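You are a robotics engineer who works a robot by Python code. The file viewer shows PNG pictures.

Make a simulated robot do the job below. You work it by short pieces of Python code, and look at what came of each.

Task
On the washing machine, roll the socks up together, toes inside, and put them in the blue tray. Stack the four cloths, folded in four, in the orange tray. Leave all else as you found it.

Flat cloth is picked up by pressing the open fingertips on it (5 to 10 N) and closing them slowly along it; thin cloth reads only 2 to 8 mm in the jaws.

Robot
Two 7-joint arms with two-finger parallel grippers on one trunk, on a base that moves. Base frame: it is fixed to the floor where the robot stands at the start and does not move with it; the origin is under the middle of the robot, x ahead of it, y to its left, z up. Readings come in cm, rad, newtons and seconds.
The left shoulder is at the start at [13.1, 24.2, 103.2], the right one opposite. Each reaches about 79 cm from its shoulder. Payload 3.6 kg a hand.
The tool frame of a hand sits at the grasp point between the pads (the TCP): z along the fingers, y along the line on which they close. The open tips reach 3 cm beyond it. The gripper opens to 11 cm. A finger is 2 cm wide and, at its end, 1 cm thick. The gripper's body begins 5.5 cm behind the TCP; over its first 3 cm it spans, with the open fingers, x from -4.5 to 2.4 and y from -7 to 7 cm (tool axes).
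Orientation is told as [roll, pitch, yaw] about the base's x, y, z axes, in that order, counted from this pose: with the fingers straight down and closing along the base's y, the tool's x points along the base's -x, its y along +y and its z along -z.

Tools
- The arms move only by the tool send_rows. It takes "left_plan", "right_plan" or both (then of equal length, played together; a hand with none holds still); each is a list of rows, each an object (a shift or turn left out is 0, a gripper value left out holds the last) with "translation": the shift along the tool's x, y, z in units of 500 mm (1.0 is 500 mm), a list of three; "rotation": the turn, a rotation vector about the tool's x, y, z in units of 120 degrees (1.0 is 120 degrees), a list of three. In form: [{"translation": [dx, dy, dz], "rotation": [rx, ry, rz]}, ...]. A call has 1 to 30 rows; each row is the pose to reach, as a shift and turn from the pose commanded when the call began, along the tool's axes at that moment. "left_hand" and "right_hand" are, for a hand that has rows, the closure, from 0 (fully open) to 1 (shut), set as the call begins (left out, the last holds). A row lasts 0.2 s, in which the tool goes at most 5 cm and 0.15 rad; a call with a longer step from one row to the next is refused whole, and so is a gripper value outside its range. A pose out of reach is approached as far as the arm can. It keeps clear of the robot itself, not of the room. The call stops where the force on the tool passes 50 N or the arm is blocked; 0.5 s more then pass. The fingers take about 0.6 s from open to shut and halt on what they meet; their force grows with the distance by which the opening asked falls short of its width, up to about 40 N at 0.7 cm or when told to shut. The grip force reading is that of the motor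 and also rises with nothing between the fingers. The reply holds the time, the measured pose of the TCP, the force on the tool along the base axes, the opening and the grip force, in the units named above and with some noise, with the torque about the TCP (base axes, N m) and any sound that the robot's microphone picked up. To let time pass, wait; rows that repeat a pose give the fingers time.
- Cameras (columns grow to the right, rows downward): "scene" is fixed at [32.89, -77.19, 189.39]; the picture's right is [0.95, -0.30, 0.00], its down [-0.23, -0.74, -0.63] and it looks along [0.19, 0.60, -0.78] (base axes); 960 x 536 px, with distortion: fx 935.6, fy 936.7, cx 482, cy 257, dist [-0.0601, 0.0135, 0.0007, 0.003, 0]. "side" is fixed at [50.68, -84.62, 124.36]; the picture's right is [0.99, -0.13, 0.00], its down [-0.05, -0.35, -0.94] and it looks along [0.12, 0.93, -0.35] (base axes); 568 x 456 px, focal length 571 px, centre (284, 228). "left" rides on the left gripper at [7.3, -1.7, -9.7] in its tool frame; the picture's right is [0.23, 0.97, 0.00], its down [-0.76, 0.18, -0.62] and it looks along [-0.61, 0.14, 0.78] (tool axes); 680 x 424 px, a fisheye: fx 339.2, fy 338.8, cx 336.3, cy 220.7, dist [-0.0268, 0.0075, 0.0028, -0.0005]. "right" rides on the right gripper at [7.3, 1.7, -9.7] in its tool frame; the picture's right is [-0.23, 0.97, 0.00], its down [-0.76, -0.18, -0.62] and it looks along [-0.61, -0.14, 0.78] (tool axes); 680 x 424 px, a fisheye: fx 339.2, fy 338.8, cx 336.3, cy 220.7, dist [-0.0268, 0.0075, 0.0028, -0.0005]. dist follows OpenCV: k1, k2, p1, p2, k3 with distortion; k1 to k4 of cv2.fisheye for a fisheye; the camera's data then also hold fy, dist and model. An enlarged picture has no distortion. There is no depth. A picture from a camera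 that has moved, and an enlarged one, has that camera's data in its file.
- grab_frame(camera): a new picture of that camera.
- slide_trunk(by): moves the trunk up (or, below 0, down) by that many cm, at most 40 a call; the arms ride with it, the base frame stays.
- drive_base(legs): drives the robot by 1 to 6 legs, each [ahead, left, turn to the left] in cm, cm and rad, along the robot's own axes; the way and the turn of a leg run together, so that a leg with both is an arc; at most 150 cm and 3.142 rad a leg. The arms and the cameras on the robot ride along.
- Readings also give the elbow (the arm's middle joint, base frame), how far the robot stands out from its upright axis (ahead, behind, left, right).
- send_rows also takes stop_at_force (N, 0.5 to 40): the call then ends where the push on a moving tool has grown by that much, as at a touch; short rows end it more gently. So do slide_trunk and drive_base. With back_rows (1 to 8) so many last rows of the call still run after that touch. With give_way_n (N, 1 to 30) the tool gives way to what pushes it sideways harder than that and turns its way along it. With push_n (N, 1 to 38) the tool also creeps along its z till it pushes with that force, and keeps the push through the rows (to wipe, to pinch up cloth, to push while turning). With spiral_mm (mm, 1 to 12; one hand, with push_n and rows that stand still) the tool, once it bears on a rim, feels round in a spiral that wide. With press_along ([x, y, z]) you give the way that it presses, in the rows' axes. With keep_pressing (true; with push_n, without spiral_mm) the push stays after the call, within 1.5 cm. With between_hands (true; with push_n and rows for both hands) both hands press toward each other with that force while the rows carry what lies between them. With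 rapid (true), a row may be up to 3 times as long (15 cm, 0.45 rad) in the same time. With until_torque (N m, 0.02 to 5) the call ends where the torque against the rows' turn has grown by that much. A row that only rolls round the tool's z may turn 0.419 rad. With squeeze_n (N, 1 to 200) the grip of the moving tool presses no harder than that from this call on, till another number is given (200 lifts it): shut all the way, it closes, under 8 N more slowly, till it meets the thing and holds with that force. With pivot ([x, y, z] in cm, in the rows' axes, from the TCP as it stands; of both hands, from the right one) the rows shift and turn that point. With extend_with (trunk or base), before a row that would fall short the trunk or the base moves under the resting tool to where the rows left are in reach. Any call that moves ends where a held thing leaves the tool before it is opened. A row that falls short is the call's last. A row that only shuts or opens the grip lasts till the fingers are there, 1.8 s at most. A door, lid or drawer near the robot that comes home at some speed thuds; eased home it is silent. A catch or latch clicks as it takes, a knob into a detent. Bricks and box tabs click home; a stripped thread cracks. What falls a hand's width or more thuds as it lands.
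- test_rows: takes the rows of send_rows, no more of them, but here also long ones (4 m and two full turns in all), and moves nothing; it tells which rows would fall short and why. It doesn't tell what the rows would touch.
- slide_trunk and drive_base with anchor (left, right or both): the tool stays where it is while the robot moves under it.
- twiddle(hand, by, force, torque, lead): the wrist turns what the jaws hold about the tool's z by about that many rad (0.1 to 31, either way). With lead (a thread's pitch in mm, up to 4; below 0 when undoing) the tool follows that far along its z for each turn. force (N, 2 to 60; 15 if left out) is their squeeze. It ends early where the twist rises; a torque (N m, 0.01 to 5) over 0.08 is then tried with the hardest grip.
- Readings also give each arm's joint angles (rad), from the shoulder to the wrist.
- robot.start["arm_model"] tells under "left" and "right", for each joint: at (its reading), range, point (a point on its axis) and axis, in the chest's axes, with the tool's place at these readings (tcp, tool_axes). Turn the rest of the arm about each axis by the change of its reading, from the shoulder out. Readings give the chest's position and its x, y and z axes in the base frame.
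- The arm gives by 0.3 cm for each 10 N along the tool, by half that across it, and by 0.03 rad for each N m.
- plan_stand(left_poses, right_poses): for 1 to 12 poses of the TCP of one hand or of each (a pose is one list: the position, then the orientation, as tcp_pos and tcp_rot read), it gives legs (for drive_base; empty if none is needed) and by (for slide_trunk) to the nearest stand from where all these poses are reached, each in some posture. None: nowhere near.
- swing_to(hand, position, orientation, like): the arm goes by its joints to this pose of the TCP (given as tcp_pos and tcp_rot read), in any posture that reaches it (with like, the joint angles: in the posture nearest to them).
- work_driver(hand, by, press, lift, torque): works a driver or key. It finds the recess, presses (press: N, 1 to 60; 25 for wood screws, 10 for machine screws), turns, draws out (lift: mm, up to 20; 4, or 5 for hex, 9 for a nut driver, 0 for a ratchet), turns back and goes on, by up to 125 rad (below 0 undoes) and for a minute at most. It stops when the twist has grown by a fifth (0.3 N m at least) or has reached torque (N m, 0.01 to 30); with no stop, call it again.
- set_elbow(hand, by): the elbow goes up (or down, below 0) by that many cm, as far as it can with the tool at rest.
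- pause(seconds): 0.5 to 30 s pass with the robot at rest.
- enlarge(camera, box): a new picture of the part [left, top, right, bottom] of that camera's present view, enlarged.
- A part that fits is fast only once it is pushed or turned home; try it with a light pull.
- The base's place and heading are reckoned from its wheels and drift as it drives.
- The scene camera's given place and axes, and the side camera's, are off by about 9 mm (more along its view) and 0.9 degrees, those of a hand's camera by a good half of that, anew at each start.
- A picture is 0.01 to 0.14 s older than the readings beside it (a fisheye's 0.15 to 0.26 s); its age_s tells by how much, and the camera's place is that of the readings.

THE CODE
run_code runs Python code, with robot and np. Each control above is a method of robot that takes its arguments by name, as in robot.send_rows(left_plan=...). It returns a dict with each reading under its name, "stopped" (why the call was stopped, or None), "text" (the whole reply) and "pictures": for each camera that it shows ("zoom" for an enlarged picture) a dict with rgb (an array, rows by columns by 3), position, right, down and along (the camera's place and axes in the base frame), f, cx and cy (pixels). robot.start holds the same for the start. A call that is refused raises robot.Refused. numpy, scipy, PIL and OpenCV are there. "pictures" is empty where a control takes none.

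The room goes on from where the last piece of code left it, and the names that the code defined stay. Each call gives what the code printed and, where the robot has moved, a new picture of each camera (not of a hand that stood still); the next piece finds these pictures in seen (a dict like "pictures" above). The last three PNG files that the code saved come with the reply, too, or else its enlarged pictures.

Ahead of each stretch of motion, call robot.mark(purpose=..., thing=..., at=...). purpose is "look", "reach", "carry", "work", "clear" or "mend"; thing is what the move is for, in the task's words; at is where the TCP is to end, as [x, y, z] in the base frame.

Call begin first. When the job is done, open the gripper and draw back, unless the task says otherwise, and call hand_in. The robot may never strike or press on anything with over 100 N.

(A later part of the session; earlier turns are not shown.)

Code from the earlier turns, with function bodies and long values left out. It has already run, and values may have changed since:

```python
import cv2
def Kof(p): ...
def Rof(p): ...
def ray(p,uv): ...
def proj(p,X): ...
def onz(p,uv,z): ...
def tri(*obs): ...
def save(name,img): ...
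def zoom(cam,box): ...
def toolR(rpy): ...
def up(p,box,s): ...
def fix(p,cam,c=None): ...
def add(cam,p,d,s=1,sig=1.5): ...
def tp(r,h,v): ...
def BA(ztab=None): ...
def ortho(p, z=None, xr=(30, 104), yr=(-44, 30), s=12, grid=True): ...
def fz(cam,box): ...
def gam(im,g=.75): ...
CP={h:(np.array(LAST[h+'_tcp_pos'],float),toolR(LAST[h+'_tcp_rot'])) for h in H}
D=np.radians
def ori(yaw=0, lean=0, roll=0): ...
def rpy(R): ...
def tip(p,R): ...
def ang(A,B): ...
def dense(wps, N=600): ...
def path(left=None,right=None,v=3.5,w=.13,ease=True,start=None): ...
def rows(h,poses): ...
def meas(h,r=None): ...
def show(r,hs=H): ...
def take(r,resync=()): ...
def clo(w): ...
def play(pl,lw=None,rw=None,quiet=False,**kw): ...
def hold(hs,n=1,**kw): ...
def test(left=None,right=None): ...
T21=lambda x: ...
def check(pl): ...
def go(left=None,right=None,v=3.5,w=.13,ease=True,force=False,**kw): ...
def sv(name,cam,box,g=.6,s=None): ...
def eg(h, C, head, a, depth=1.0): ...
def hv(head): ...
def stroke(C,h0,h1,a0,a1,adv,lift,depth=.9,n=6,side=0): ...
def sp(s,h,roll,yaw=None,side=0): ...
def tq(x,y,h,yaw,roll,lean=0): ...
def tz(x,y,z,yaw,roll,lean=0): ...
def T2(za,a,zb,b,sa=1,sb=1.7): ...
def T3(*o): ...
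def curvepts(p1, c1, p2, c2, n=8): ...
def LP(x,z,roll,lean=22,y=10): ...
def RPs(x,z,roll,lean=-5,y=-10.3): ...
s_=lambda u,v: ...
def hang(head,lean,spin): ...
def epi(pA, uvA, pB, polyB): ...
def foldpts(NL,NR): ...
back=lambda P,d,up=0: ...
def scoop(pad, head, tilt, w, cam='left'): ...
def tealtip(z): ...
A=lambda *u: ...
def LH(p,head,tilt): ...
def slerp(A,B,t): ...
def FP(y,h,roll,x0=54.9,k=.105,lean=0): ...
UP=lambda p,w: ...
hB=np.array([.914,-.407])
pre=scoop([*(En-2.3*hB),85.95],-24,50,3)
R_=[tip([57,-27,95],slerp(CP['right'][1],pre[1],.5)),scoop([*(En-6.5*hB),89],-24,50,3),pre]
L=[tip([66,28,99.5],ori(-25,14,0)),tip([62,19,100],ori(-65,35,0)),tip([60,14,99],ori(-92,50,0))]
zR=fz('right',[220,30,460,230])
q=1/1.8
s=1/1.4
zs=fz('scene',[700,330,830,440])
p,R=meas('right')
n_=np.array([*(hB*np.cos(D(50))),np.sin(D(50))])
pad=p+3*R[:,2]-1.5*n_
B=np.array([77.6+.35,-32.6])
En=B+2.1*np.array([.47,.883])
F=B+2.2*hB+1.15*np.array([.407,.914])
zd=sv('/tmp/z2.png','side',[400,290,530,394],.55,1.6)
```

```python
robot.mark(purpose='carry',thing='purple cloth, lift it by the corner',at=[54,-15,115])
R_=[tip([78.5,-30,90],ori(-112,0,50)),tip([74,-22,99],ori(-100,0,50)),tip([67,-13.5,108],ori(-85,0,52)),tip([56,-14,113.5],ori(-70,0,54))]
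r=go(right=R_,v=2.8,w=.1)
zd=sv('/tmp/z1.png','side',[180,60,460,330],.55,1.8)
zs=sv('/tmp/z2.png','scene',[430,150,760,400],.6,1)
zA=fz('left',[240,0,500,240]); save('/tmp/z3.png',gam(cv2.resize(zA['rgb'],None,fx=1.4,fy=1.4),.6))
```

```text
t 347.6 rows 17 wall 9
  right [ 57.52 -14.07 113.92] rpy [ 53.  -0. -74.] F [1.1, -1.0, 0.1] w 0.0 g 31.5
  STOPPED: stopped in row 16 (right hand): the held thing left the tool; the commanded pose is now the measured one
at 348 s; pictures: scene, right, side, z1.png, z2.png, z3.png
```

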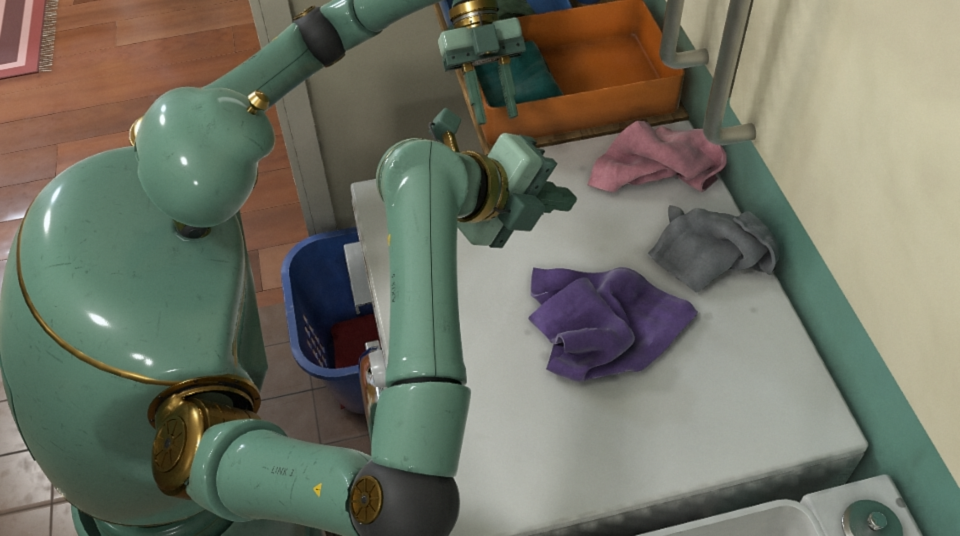

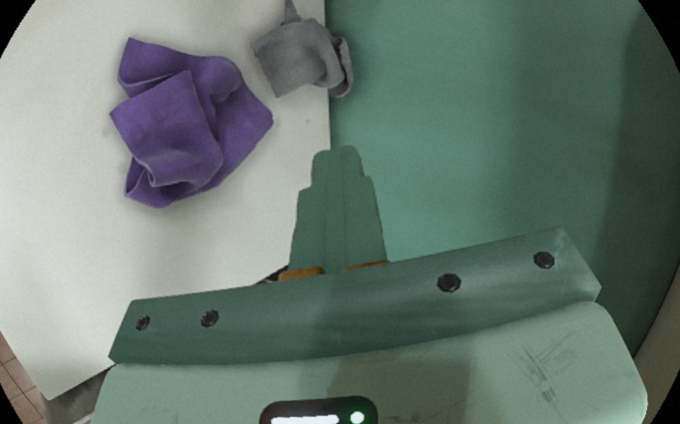

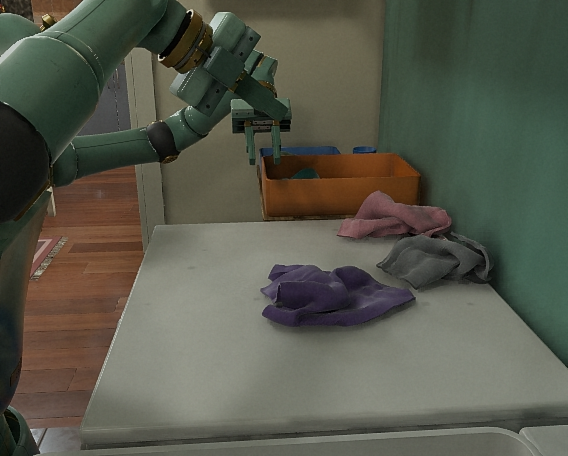

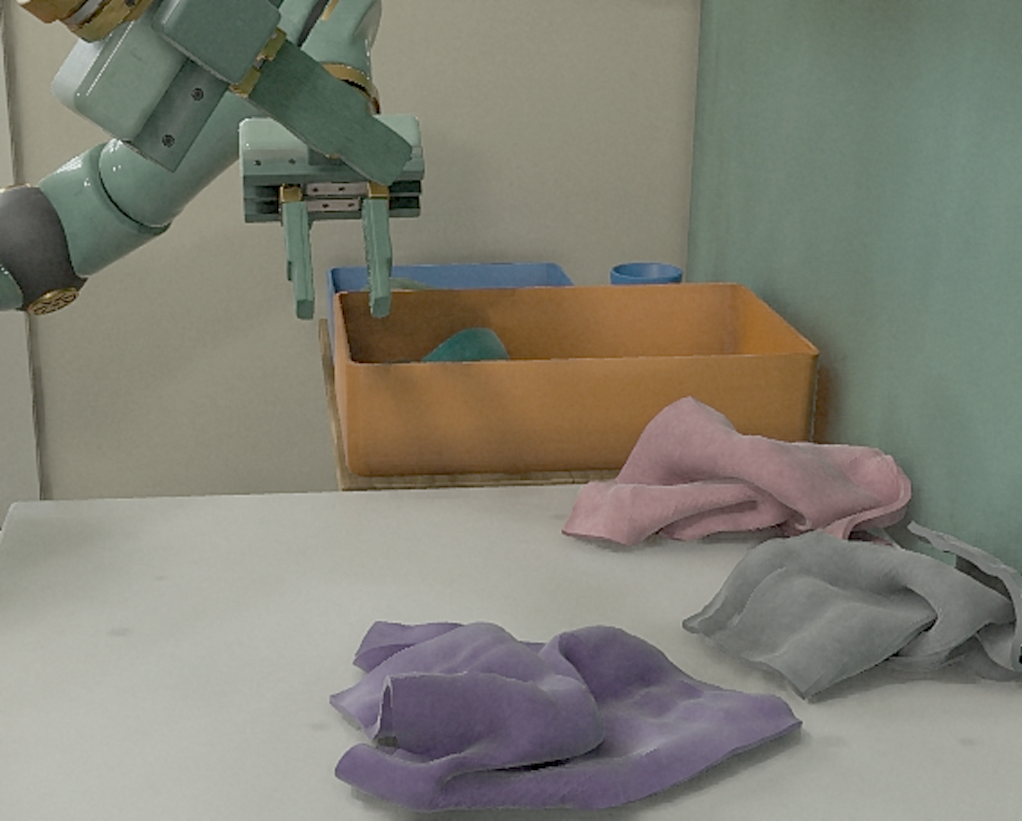

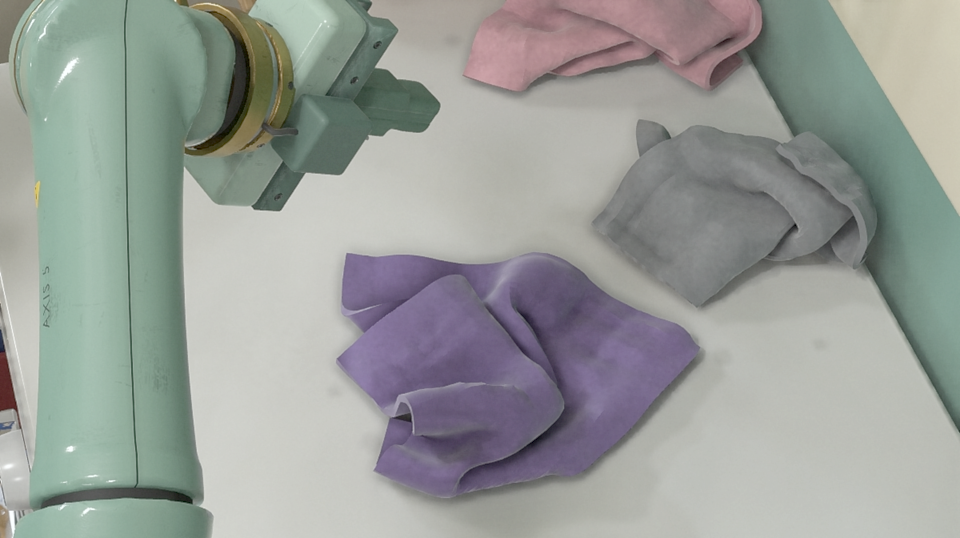

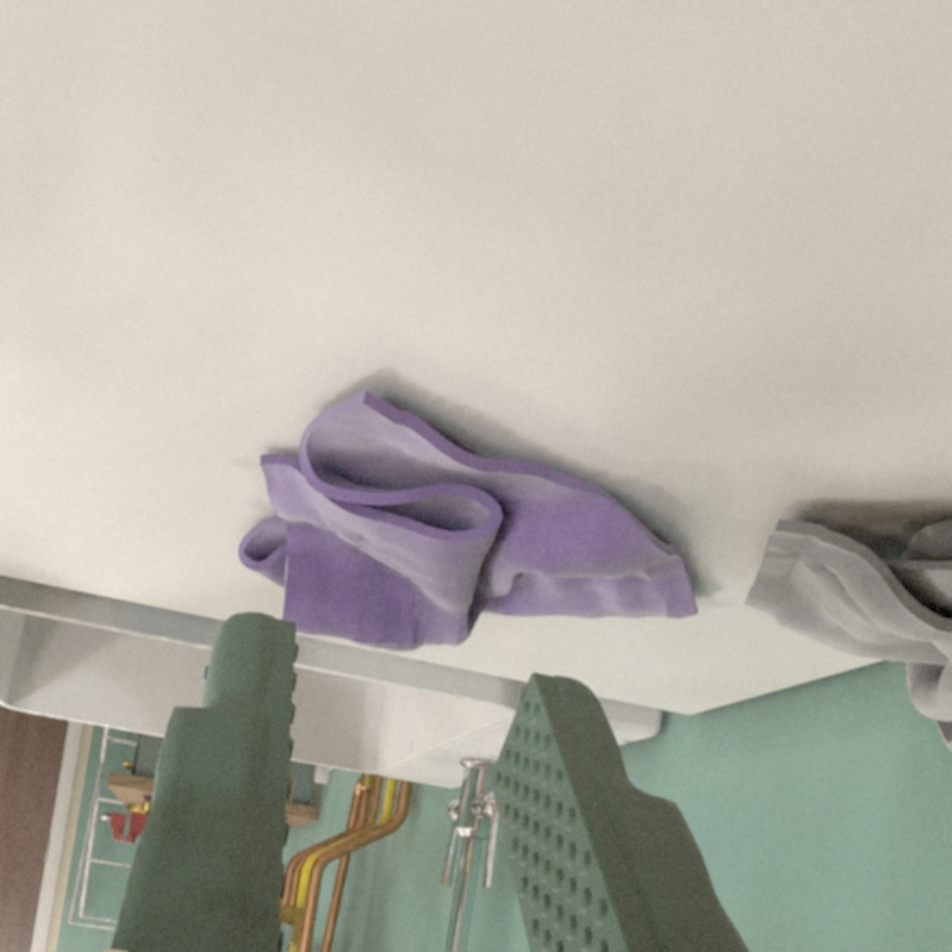

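```python
zs=sv('/tmp/z1.png','scene',[505,250,715,395],.55,1)
zd=sv('/tmp/z2.png','side',[245,240,375,345],.5,1.8)
zR=fz('right',[90,20,290,220]); save('/tmp/z3.png',gam(cv2.resize(zR['rgb'],None,fx=1.5,fy=1.5),.55))
```

```text
at 348 s; pictures: z1.png, z2.png, z3.png
```

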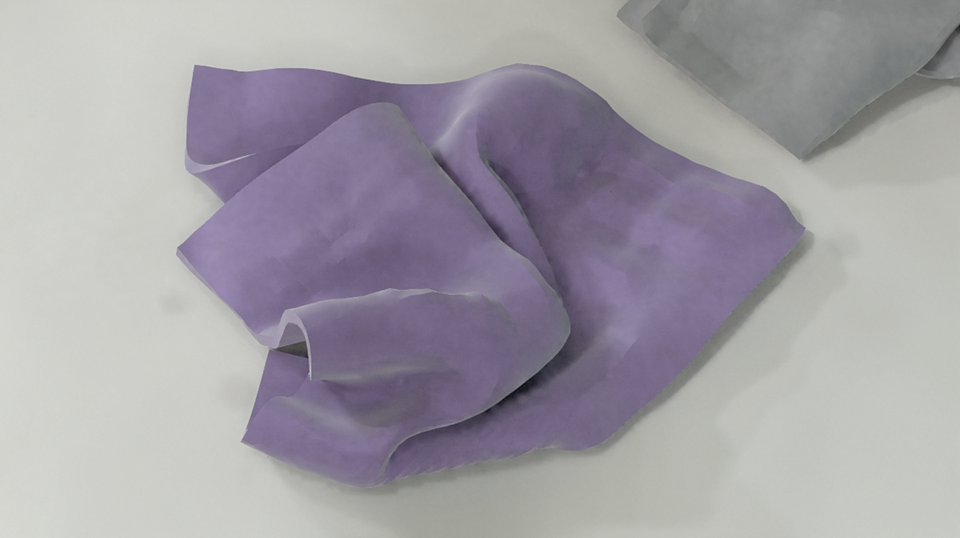

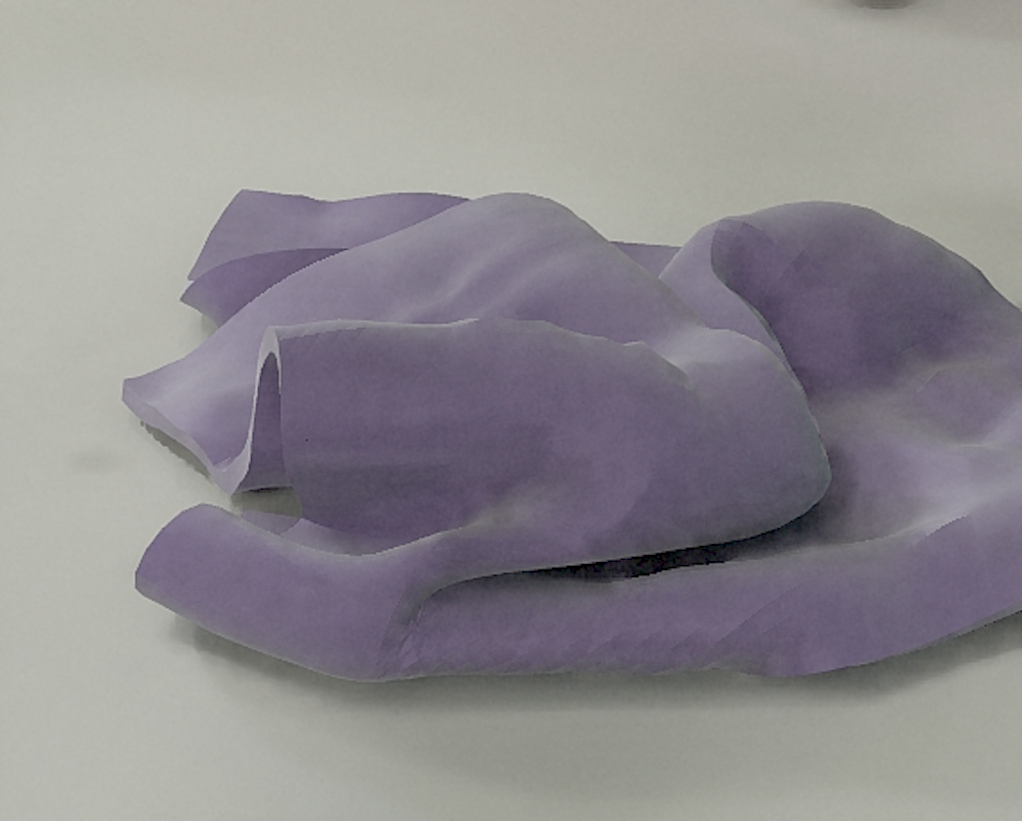

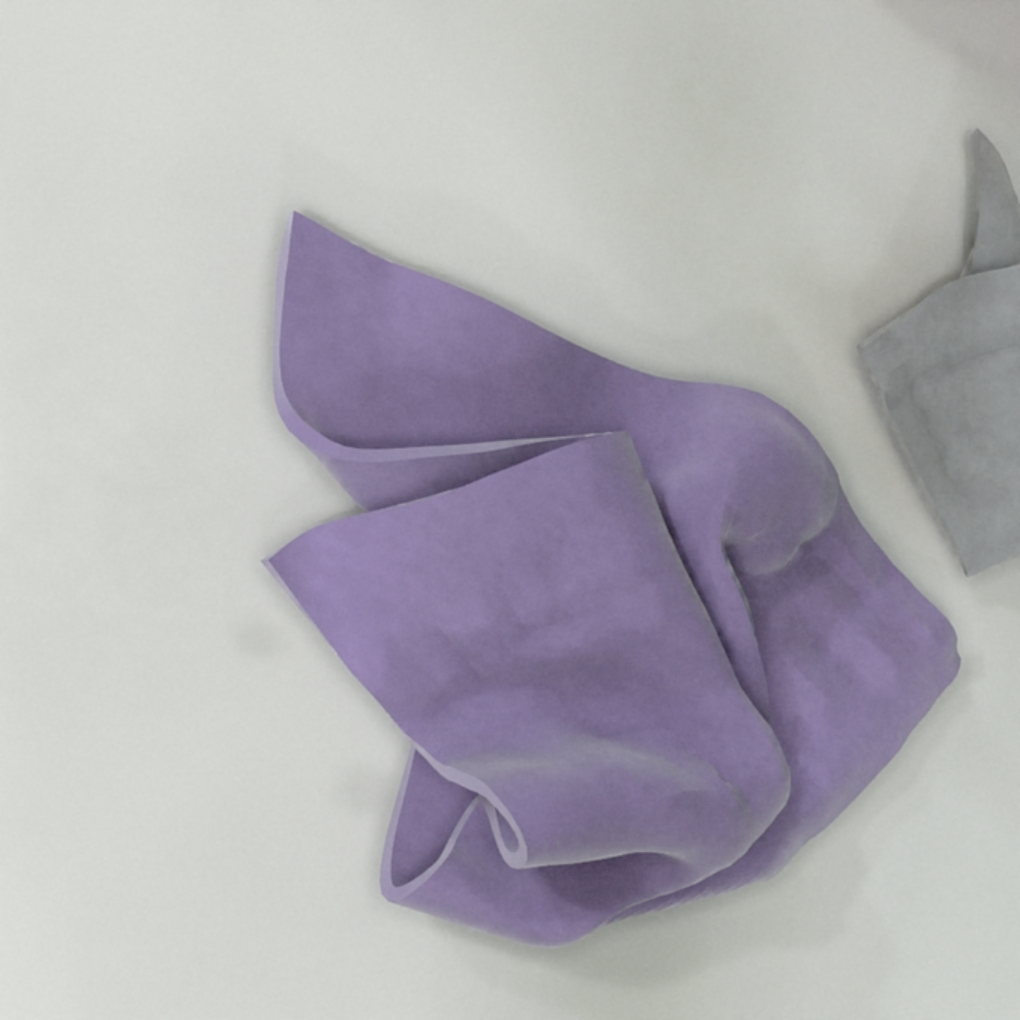

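```python
s=1/1.5; q=1/1.8; t_=1/1.4
print('A',tri((zs,(195,66)),(zd,A(243,190)*q),(zR,A(295,211)*s),(zA,A(367,398)*t_)))
print('B',tri((zs,(178,249)),(zd,A(124,380)*q),(zR,A(270,559)*s),(zA,A(262,460)*t_)))
print('A side edge');print(curvepts(zA,A((367,402),(410,420),(450,450),(480,467),(540,472))*t_,zs,[(195,66),(245,71),(300,68),(350,78),(400,84),(460,78)],7).round(2))
print('A top edge');print(curvepts(zR,A((295,211),(285,280),(280,370),(300,425),(350,447),(450,445))*s,zs,[(195,66),(189,110),(187,155),(205,164),(255,155)],7).round(2))
print('B top edge');print(curvepts(zR,A((270,559),(305,532),(365,511),(470,483))*s,zd,A((124,380),(185,358),(250,302),(330,255),(400,230))*q,6).round(2))
print('B side edge');print(curvepts(zR,A((270,559),(330,640),(400,725),(450,765))*s,zd,A((124,380),(170,422),(205,448),(225,470),(245,440),(255,380))*q,6).round(2))
```

```text
A (array([59.81, -2.29, 86.04]), array([0.03, 0.09, 0.38, 0.33]))
B (array([56.66, -9.67, 85.65]), array([0.04, 0.08, 0.47, 0.53]))
A side edge
[[59.63 -2.34 86.12  0.25]
 [60.55 -2.67 86.1   0.01]
 [61.57 -3.17 86.17  0.  ]
 [62.58 -3.59 86.41  0.01]
 [63.69 -4.06 86.5   0.  ]
 [64.88 -4.51 86.19  0.  ]
 [66.1  -4.86 85.87  0.01]]
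A top edge
[[63.17 -0.5  76.8   0.19]
 [61.51 -2.57 79.88  0.  ]
 [58.65 -4.97 87.34  0.  ]
 [58.17 -6.25 87.97  0.  ]
 [57.83 -7.27 90.64  0.  ]
 [60.24 -7.29 86.75  0.  ]
 [60.86 -7.44 87.3   1.2 ]]
B top edge
[[57.14 -9.66 85.72  0.  ]
 [58.04 -9.13 85.79  0.01]
 [58.86 -8.86 86.35  0.  ]
 [59.73 -8.63 86.83  0.  ]
 [60.62 -8.44 87.23  0.01]
 [61.61 -8.24 87.49  0.01]]
B side edge
[[ 57.34  -9.68  84.87   0.  ]
 [ 57.61 -10.78  85.08   0.  ]
 [ 57.89 -11.92  85.32   0.  ]
 [ 58.27 -13.09  85.44   0.  ]
 [ 58.46 -14.16  86.48   0.  ]
 [ 58.62 -14.97  88.16   0.07]]
at 348 s; pictures: none, as the robot has not moved
```

```python
robot.mark(purpose='mend',thing='purple cloth, first corner',at=[57.5,-10,88.2])
def hvec(a): return np.array([np.cos(D(a)),np.sin(D(a))])
B=np.array([56.75,-9.7]); b=hvec(-25); G=B+1.0*b+[.2,0]; Rg=ori(-115,0,5)
R_=[tip([57.5,-11,98],ori(-100,0,25)),tip([*G,89.5],Rg),tip([*G,85.8],Rg)]
L=[tip([60,12,97],ori(-115,38,10)),tip([59.5,10,95],ori(-140,20,20)),tip([59.2,8.5,93.5],ori(-158,0,25))]
r=go(left=L,right=R_,v=3.8,w=.14,rw=3.8,lw=4.2,squeeze_n=200)
r=play({'right':[tip([*G,85.2],Rg)]*3},push_n=5)
zR=fz('right',[220,30,460,230]); save('/tmp/z3.png',gam(cv2.resize(zR['rgb'],None,fx=1.4,fy=1.4),.55))
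zd=sv('/tmp/z2.png','side',[220,240,350,345],.5,1.6)
```

```text
t 350.7 rows 13 wall 4
  left [58.72  9.81 96.1 ] rpy [  25.   -0. -158.] F [0.1, 0.3, 0.1] w 4.19 g 0.1
  right [ 57.64 -10.01  88.74] rpy [   5.   -0. -115.] F [0.4, 0.1, -0.2] w 3.81 g 0.1
t 351.6 rows 3 wall 3
  right [57.64 -9.99 88.17] rpy [   6.    0. -115.] F [0.7, 0.7, 6.0] w 3.81 g 0.3
at 352 s; pictures: scene, right, left, side, z3.png, z2.png
```

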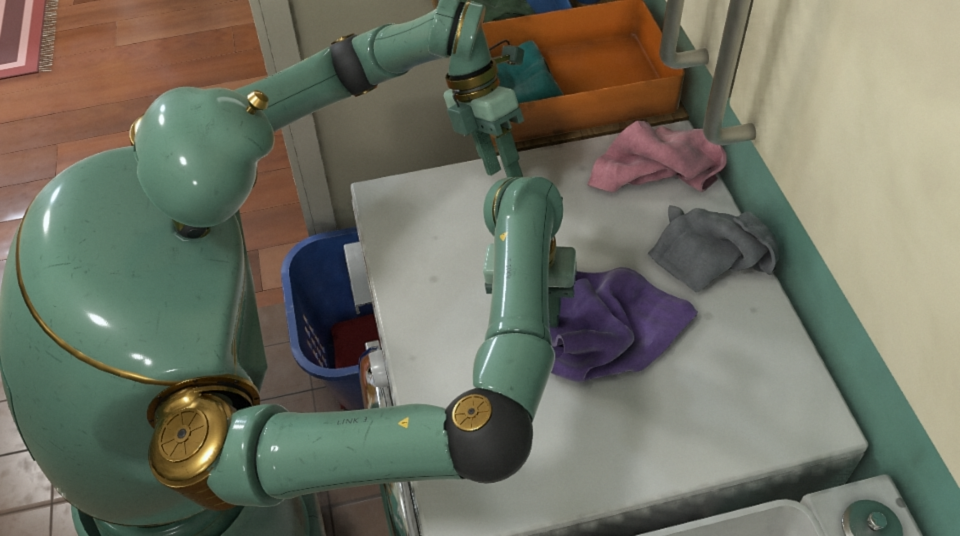

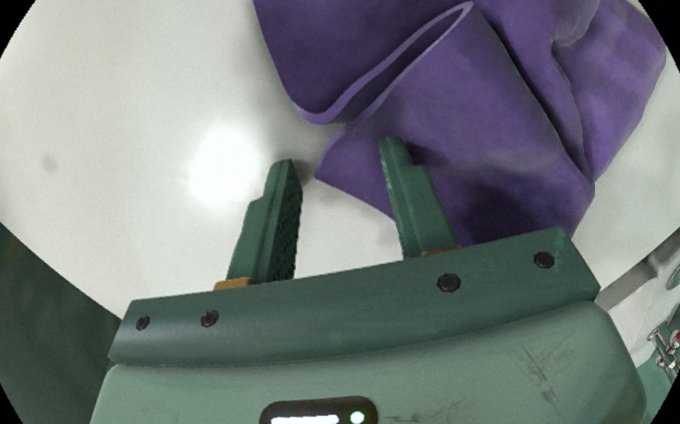

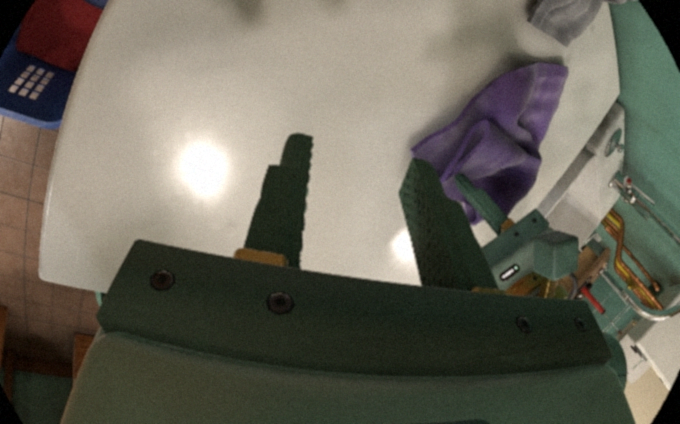

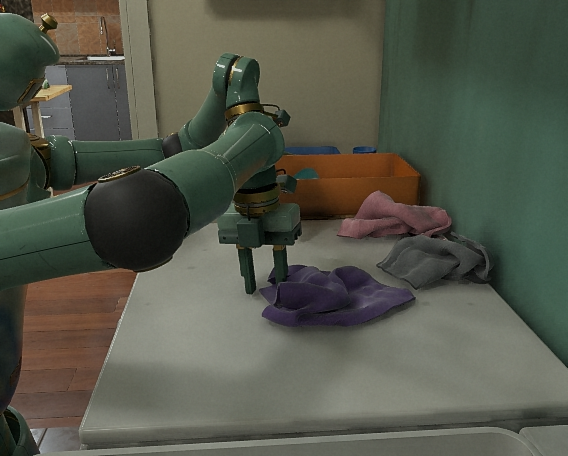

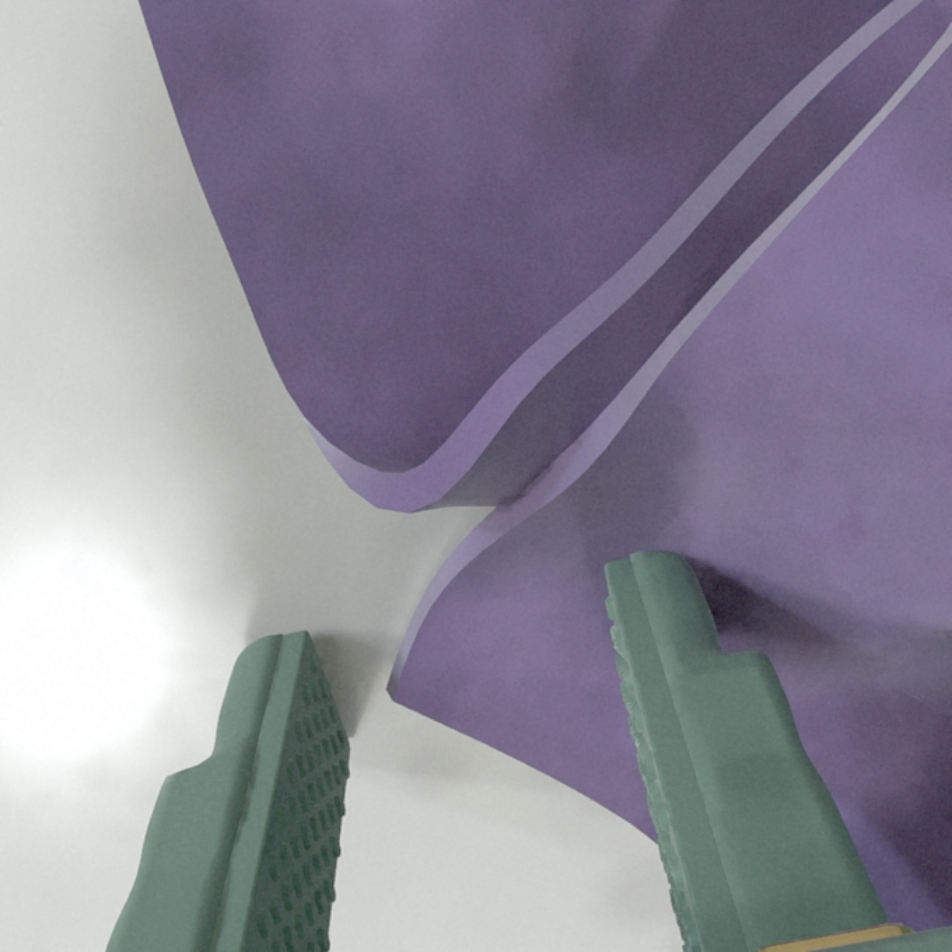

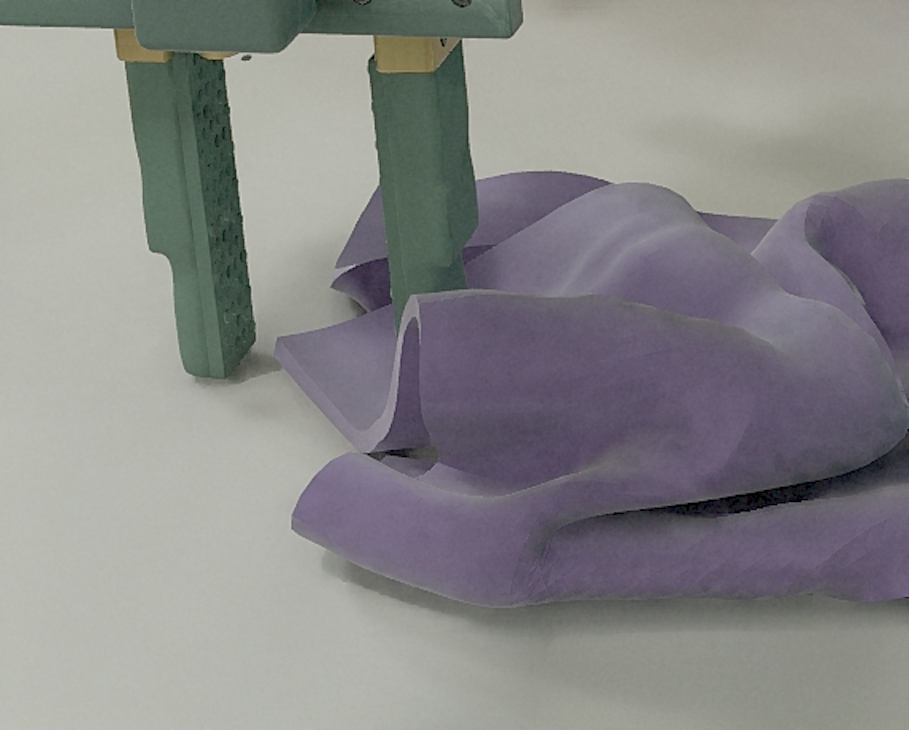

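```python
r=hold(['right'],4,rw=0,push_n=5,squeeze_n=24)
zR=fz('right',[220,30,460,230]); save('/tmp/z3.png',gam(cv2.resize(zR['rgb'],None,fx=1.2,fy=1.2),.55))
if r['right_width']>.2:
    robot.mark(purpose='work',thing='purple cloth, draw the corner aside',at=[55,-16.5,93])
    r=go(right=[tip([57.5,-11.3,88.5],ori(-108,2,14)),tip([56.5,-15.5,90.5],ori(-85,0,30))],v=2.5,w=.12)
zd=sv('/tmp/z2.png','side',[220,230,370,350],.5,1.6)
zL=fz('left',[360,40,600,250]); save('/tmp/z1.png',gam(cv2.resize(zL['rgb'],None,fx=1.4,fy=1.4),.55))
```

```text
t 354.0 rows 4 wall 7
  right [ 57.68 -10.01  88.29] rpy [   5.    0. -115.] F [1.0, 0.9, 5.5] w 0.43 g 24.6
t 355.9 rows 7 wall 6
  right [ 54.99 -15.66  93.06] rpy [ 30.   0. -85.] F [1.0, -0.8, -0.3] w 0.37 g 22.7
at 356 s; pictures: scene, right, side, z3.png, z2.png, z1.png
```

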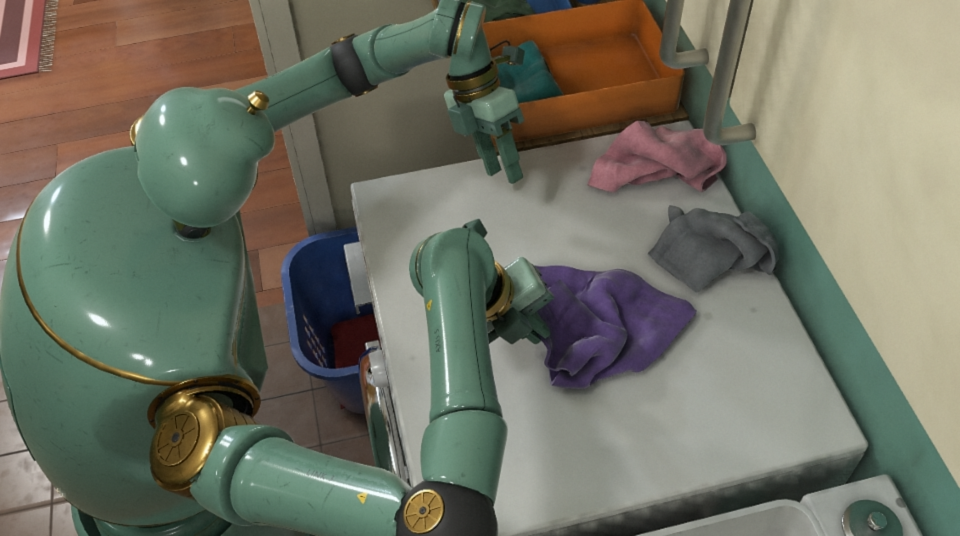

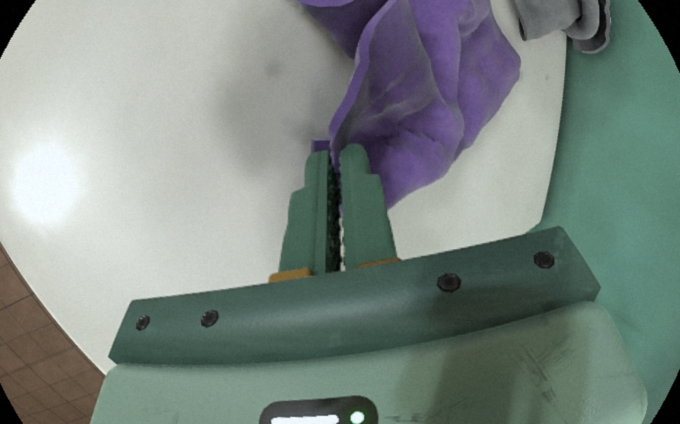

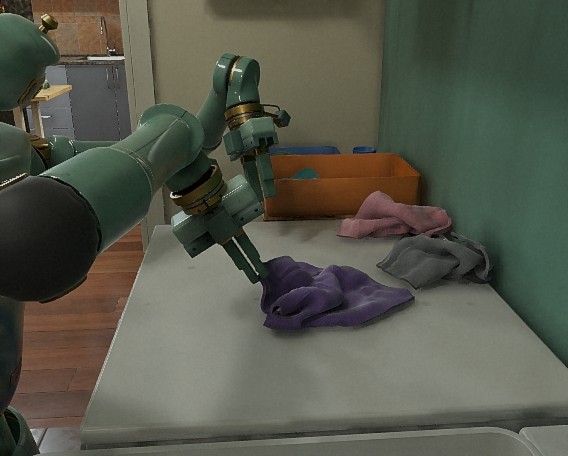

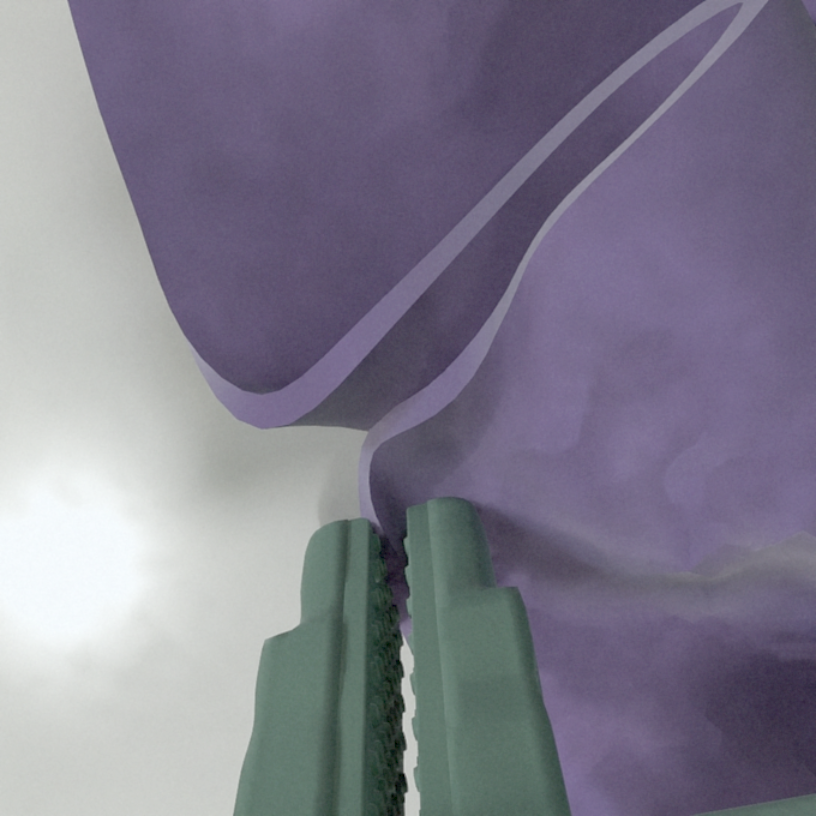

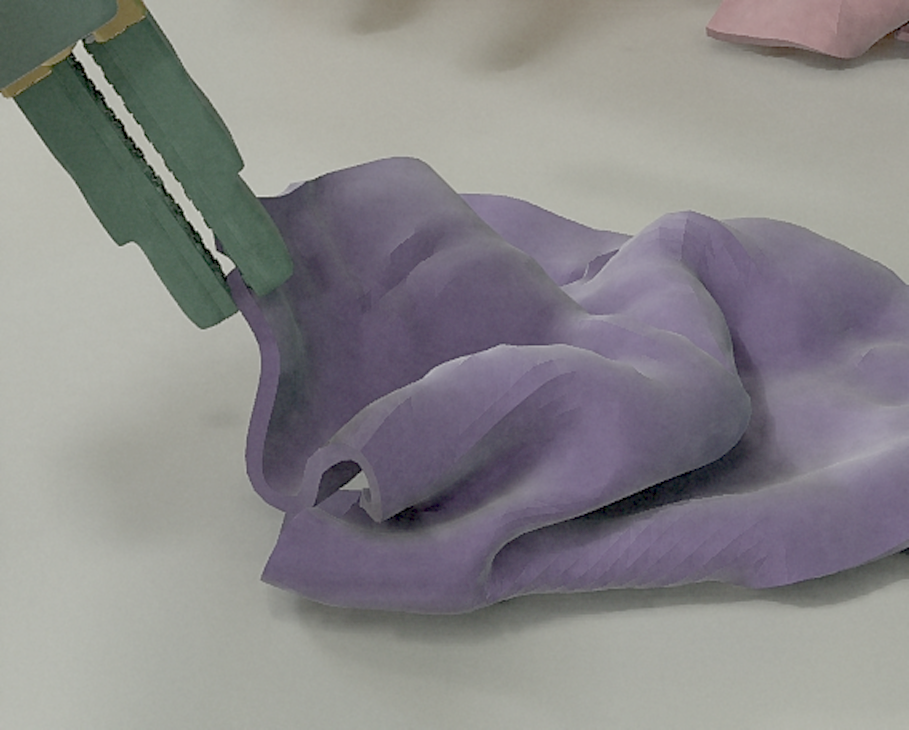

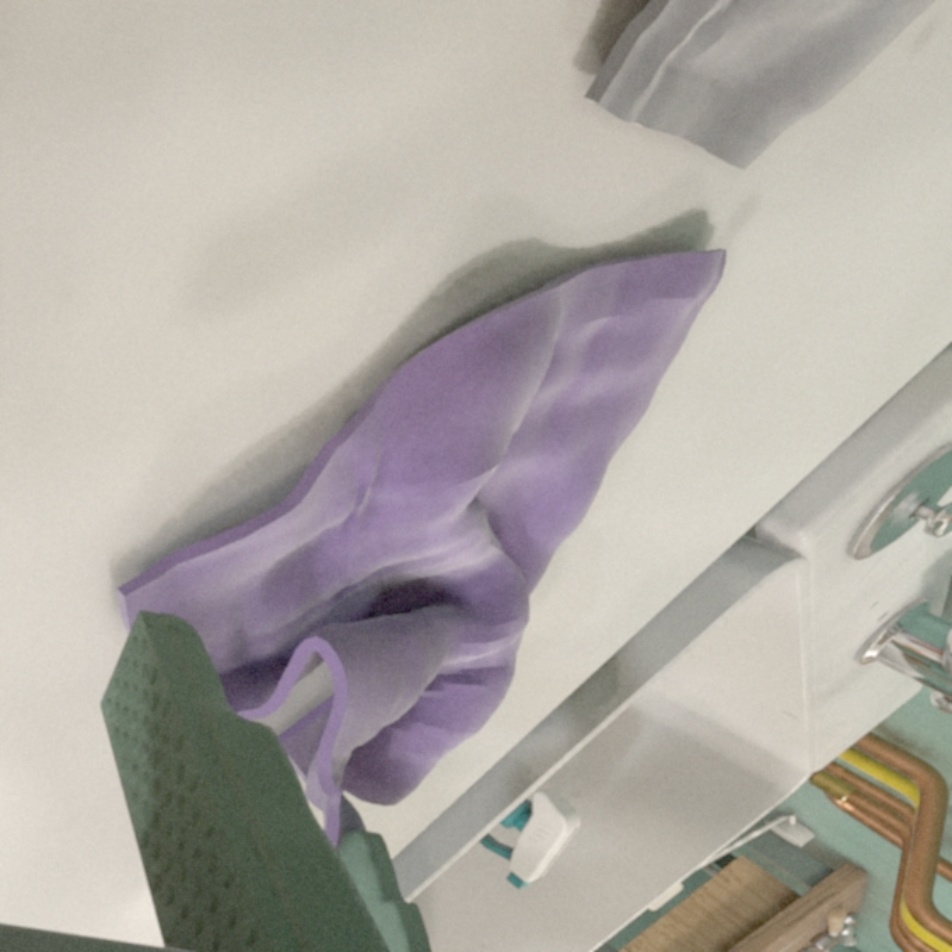

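```python
Ap=tri((zL,A(121,593)/1.4),(zd,A(302,183)/1.6)); print(Ap, onz(zL,A(121,593)/1.4,86.0))
Ac=onz(zL,A(121,593)/1.4,86.0)[0][:2]; assert np.linalg.norm(Ac-[59.8,-2.3])<1.5
robot.mark(purpose='reach',thing='purple cloth, second corner',at=[60,-3,88.2])
b=hvec(-68); G=Ac+1.15*b; Rg=ori(-158,0,5)
r=go(left=[tip([*(G-1.5*b),89.5],ori(-158,0,10)),tip([*G,85.8],Rg)],v=3,lw=3.9,squeeze_n=200)
r=play({'left':[tip([*G,85.2],Rg)]*3},push_n=5)
zL=fz('left',[230,30,470,230]); save('/tmp/z1.png',gam(cv2.resize(zL['rgb'],None,fx=1.4,fy=1.4),.55))
```

```text
(array([59.22, -1.09, 86.19]), array([0.21, 0.21])) [[59.4  -1.31 86.  ]]
t 357.8 rows 7 wall 5
  left [59.7  -2.06 88.71] rpy [   5.    0. -158.] F [-0.1, -0.1, 0.3] w 3.88 g 0.0
t 358.7 rows 3 wall 3
  left [59.75 -2.05 88.07] rpy [   5.    0. -158.] F [1.0, 1.3, 7.3] w 3.88 g 0.1
at 359 s; pictures: scene, left, side, z1.png
```

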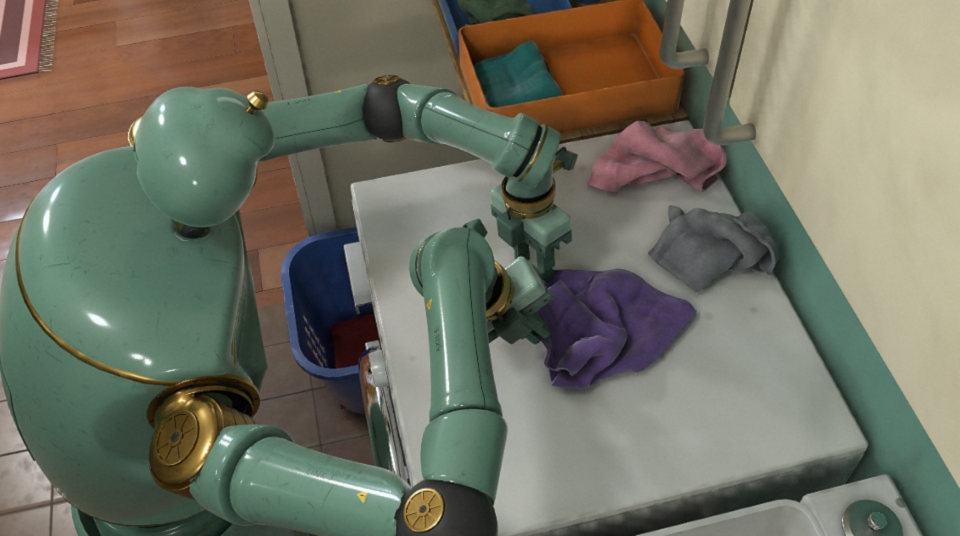

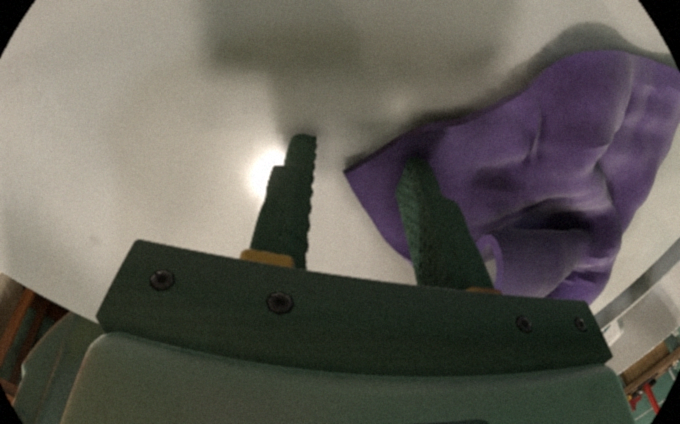

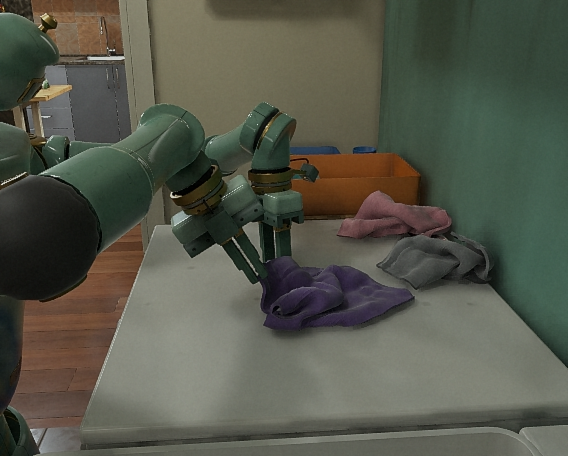

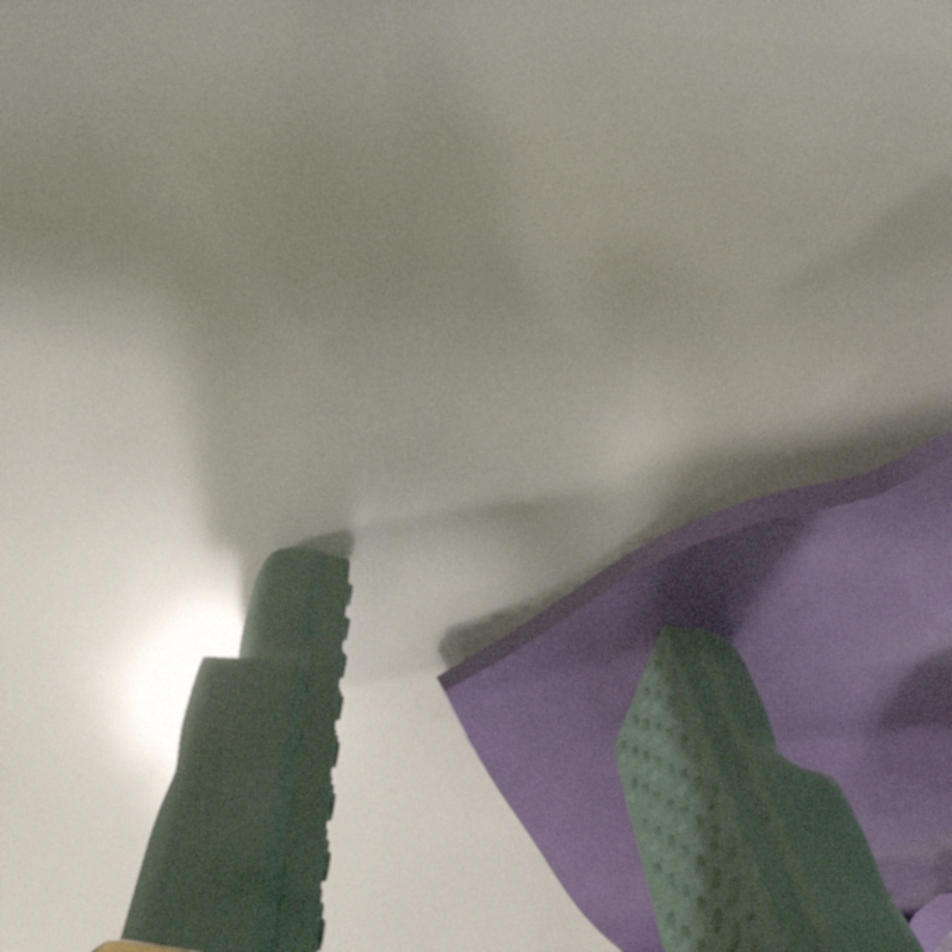

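```python
r=hold(['left'],4,lw=0,push_n=5,squeeze_n=24)
zL=fz('left',[230,30,470,230]); save('/tmp/z1.png',gam(cv2.resize(zL['rgb'],None,fx=1.2,fy=1.2),.55))
RH=LH
if r['left_width']>.2:
    robot.mark(purpose='work',thing='purple cloth, spread it',at=[47,19,114])
    L=[LH([59.5,-.5,90],-62,15),LH([56,7,101],-55,32),LH([50,15,111],-50,46),LH([48,17.8,112.5],-50,48)]
    R_=[RH([56.3,-15.3,93],10,32),RH([55,-10.5,102],20,40),RH([50,-4.5,111],28,47),RH([48,-2.7,112.5],30,48)]
    r=go(left=L,right=R_,v=2.8,w=.1)
zd=sv('/tmp/z2.png','side',[120,30,390,300],.55,1.6)
zs=sv('/tmp/z3.png','scene',[330,0,650,300],.6,1)
```

```text
t 361.1 rows 4 wall 8
  left [59.69 -2.13 88.12] rpy [   5.    0. -158.] F [0.5, -0.1, 5.7] w 0.28 g 25.4
t 364.6 rows 15 wall 11
  left [ 46.65  19.7  114.41] rpy [  48.    0. -140.] F [-0.1, 0.2, -0.4] w 0.25 g 24.3
  right [ 46.05  -3.82 114.39] rpy [ 48.  -0. -60.] F [0.8, 0.0, 0.4] w 0.34 g 22.6
at 366 s; pictures: scene, right, left, side, z1.png, z2.png, z3.png
```

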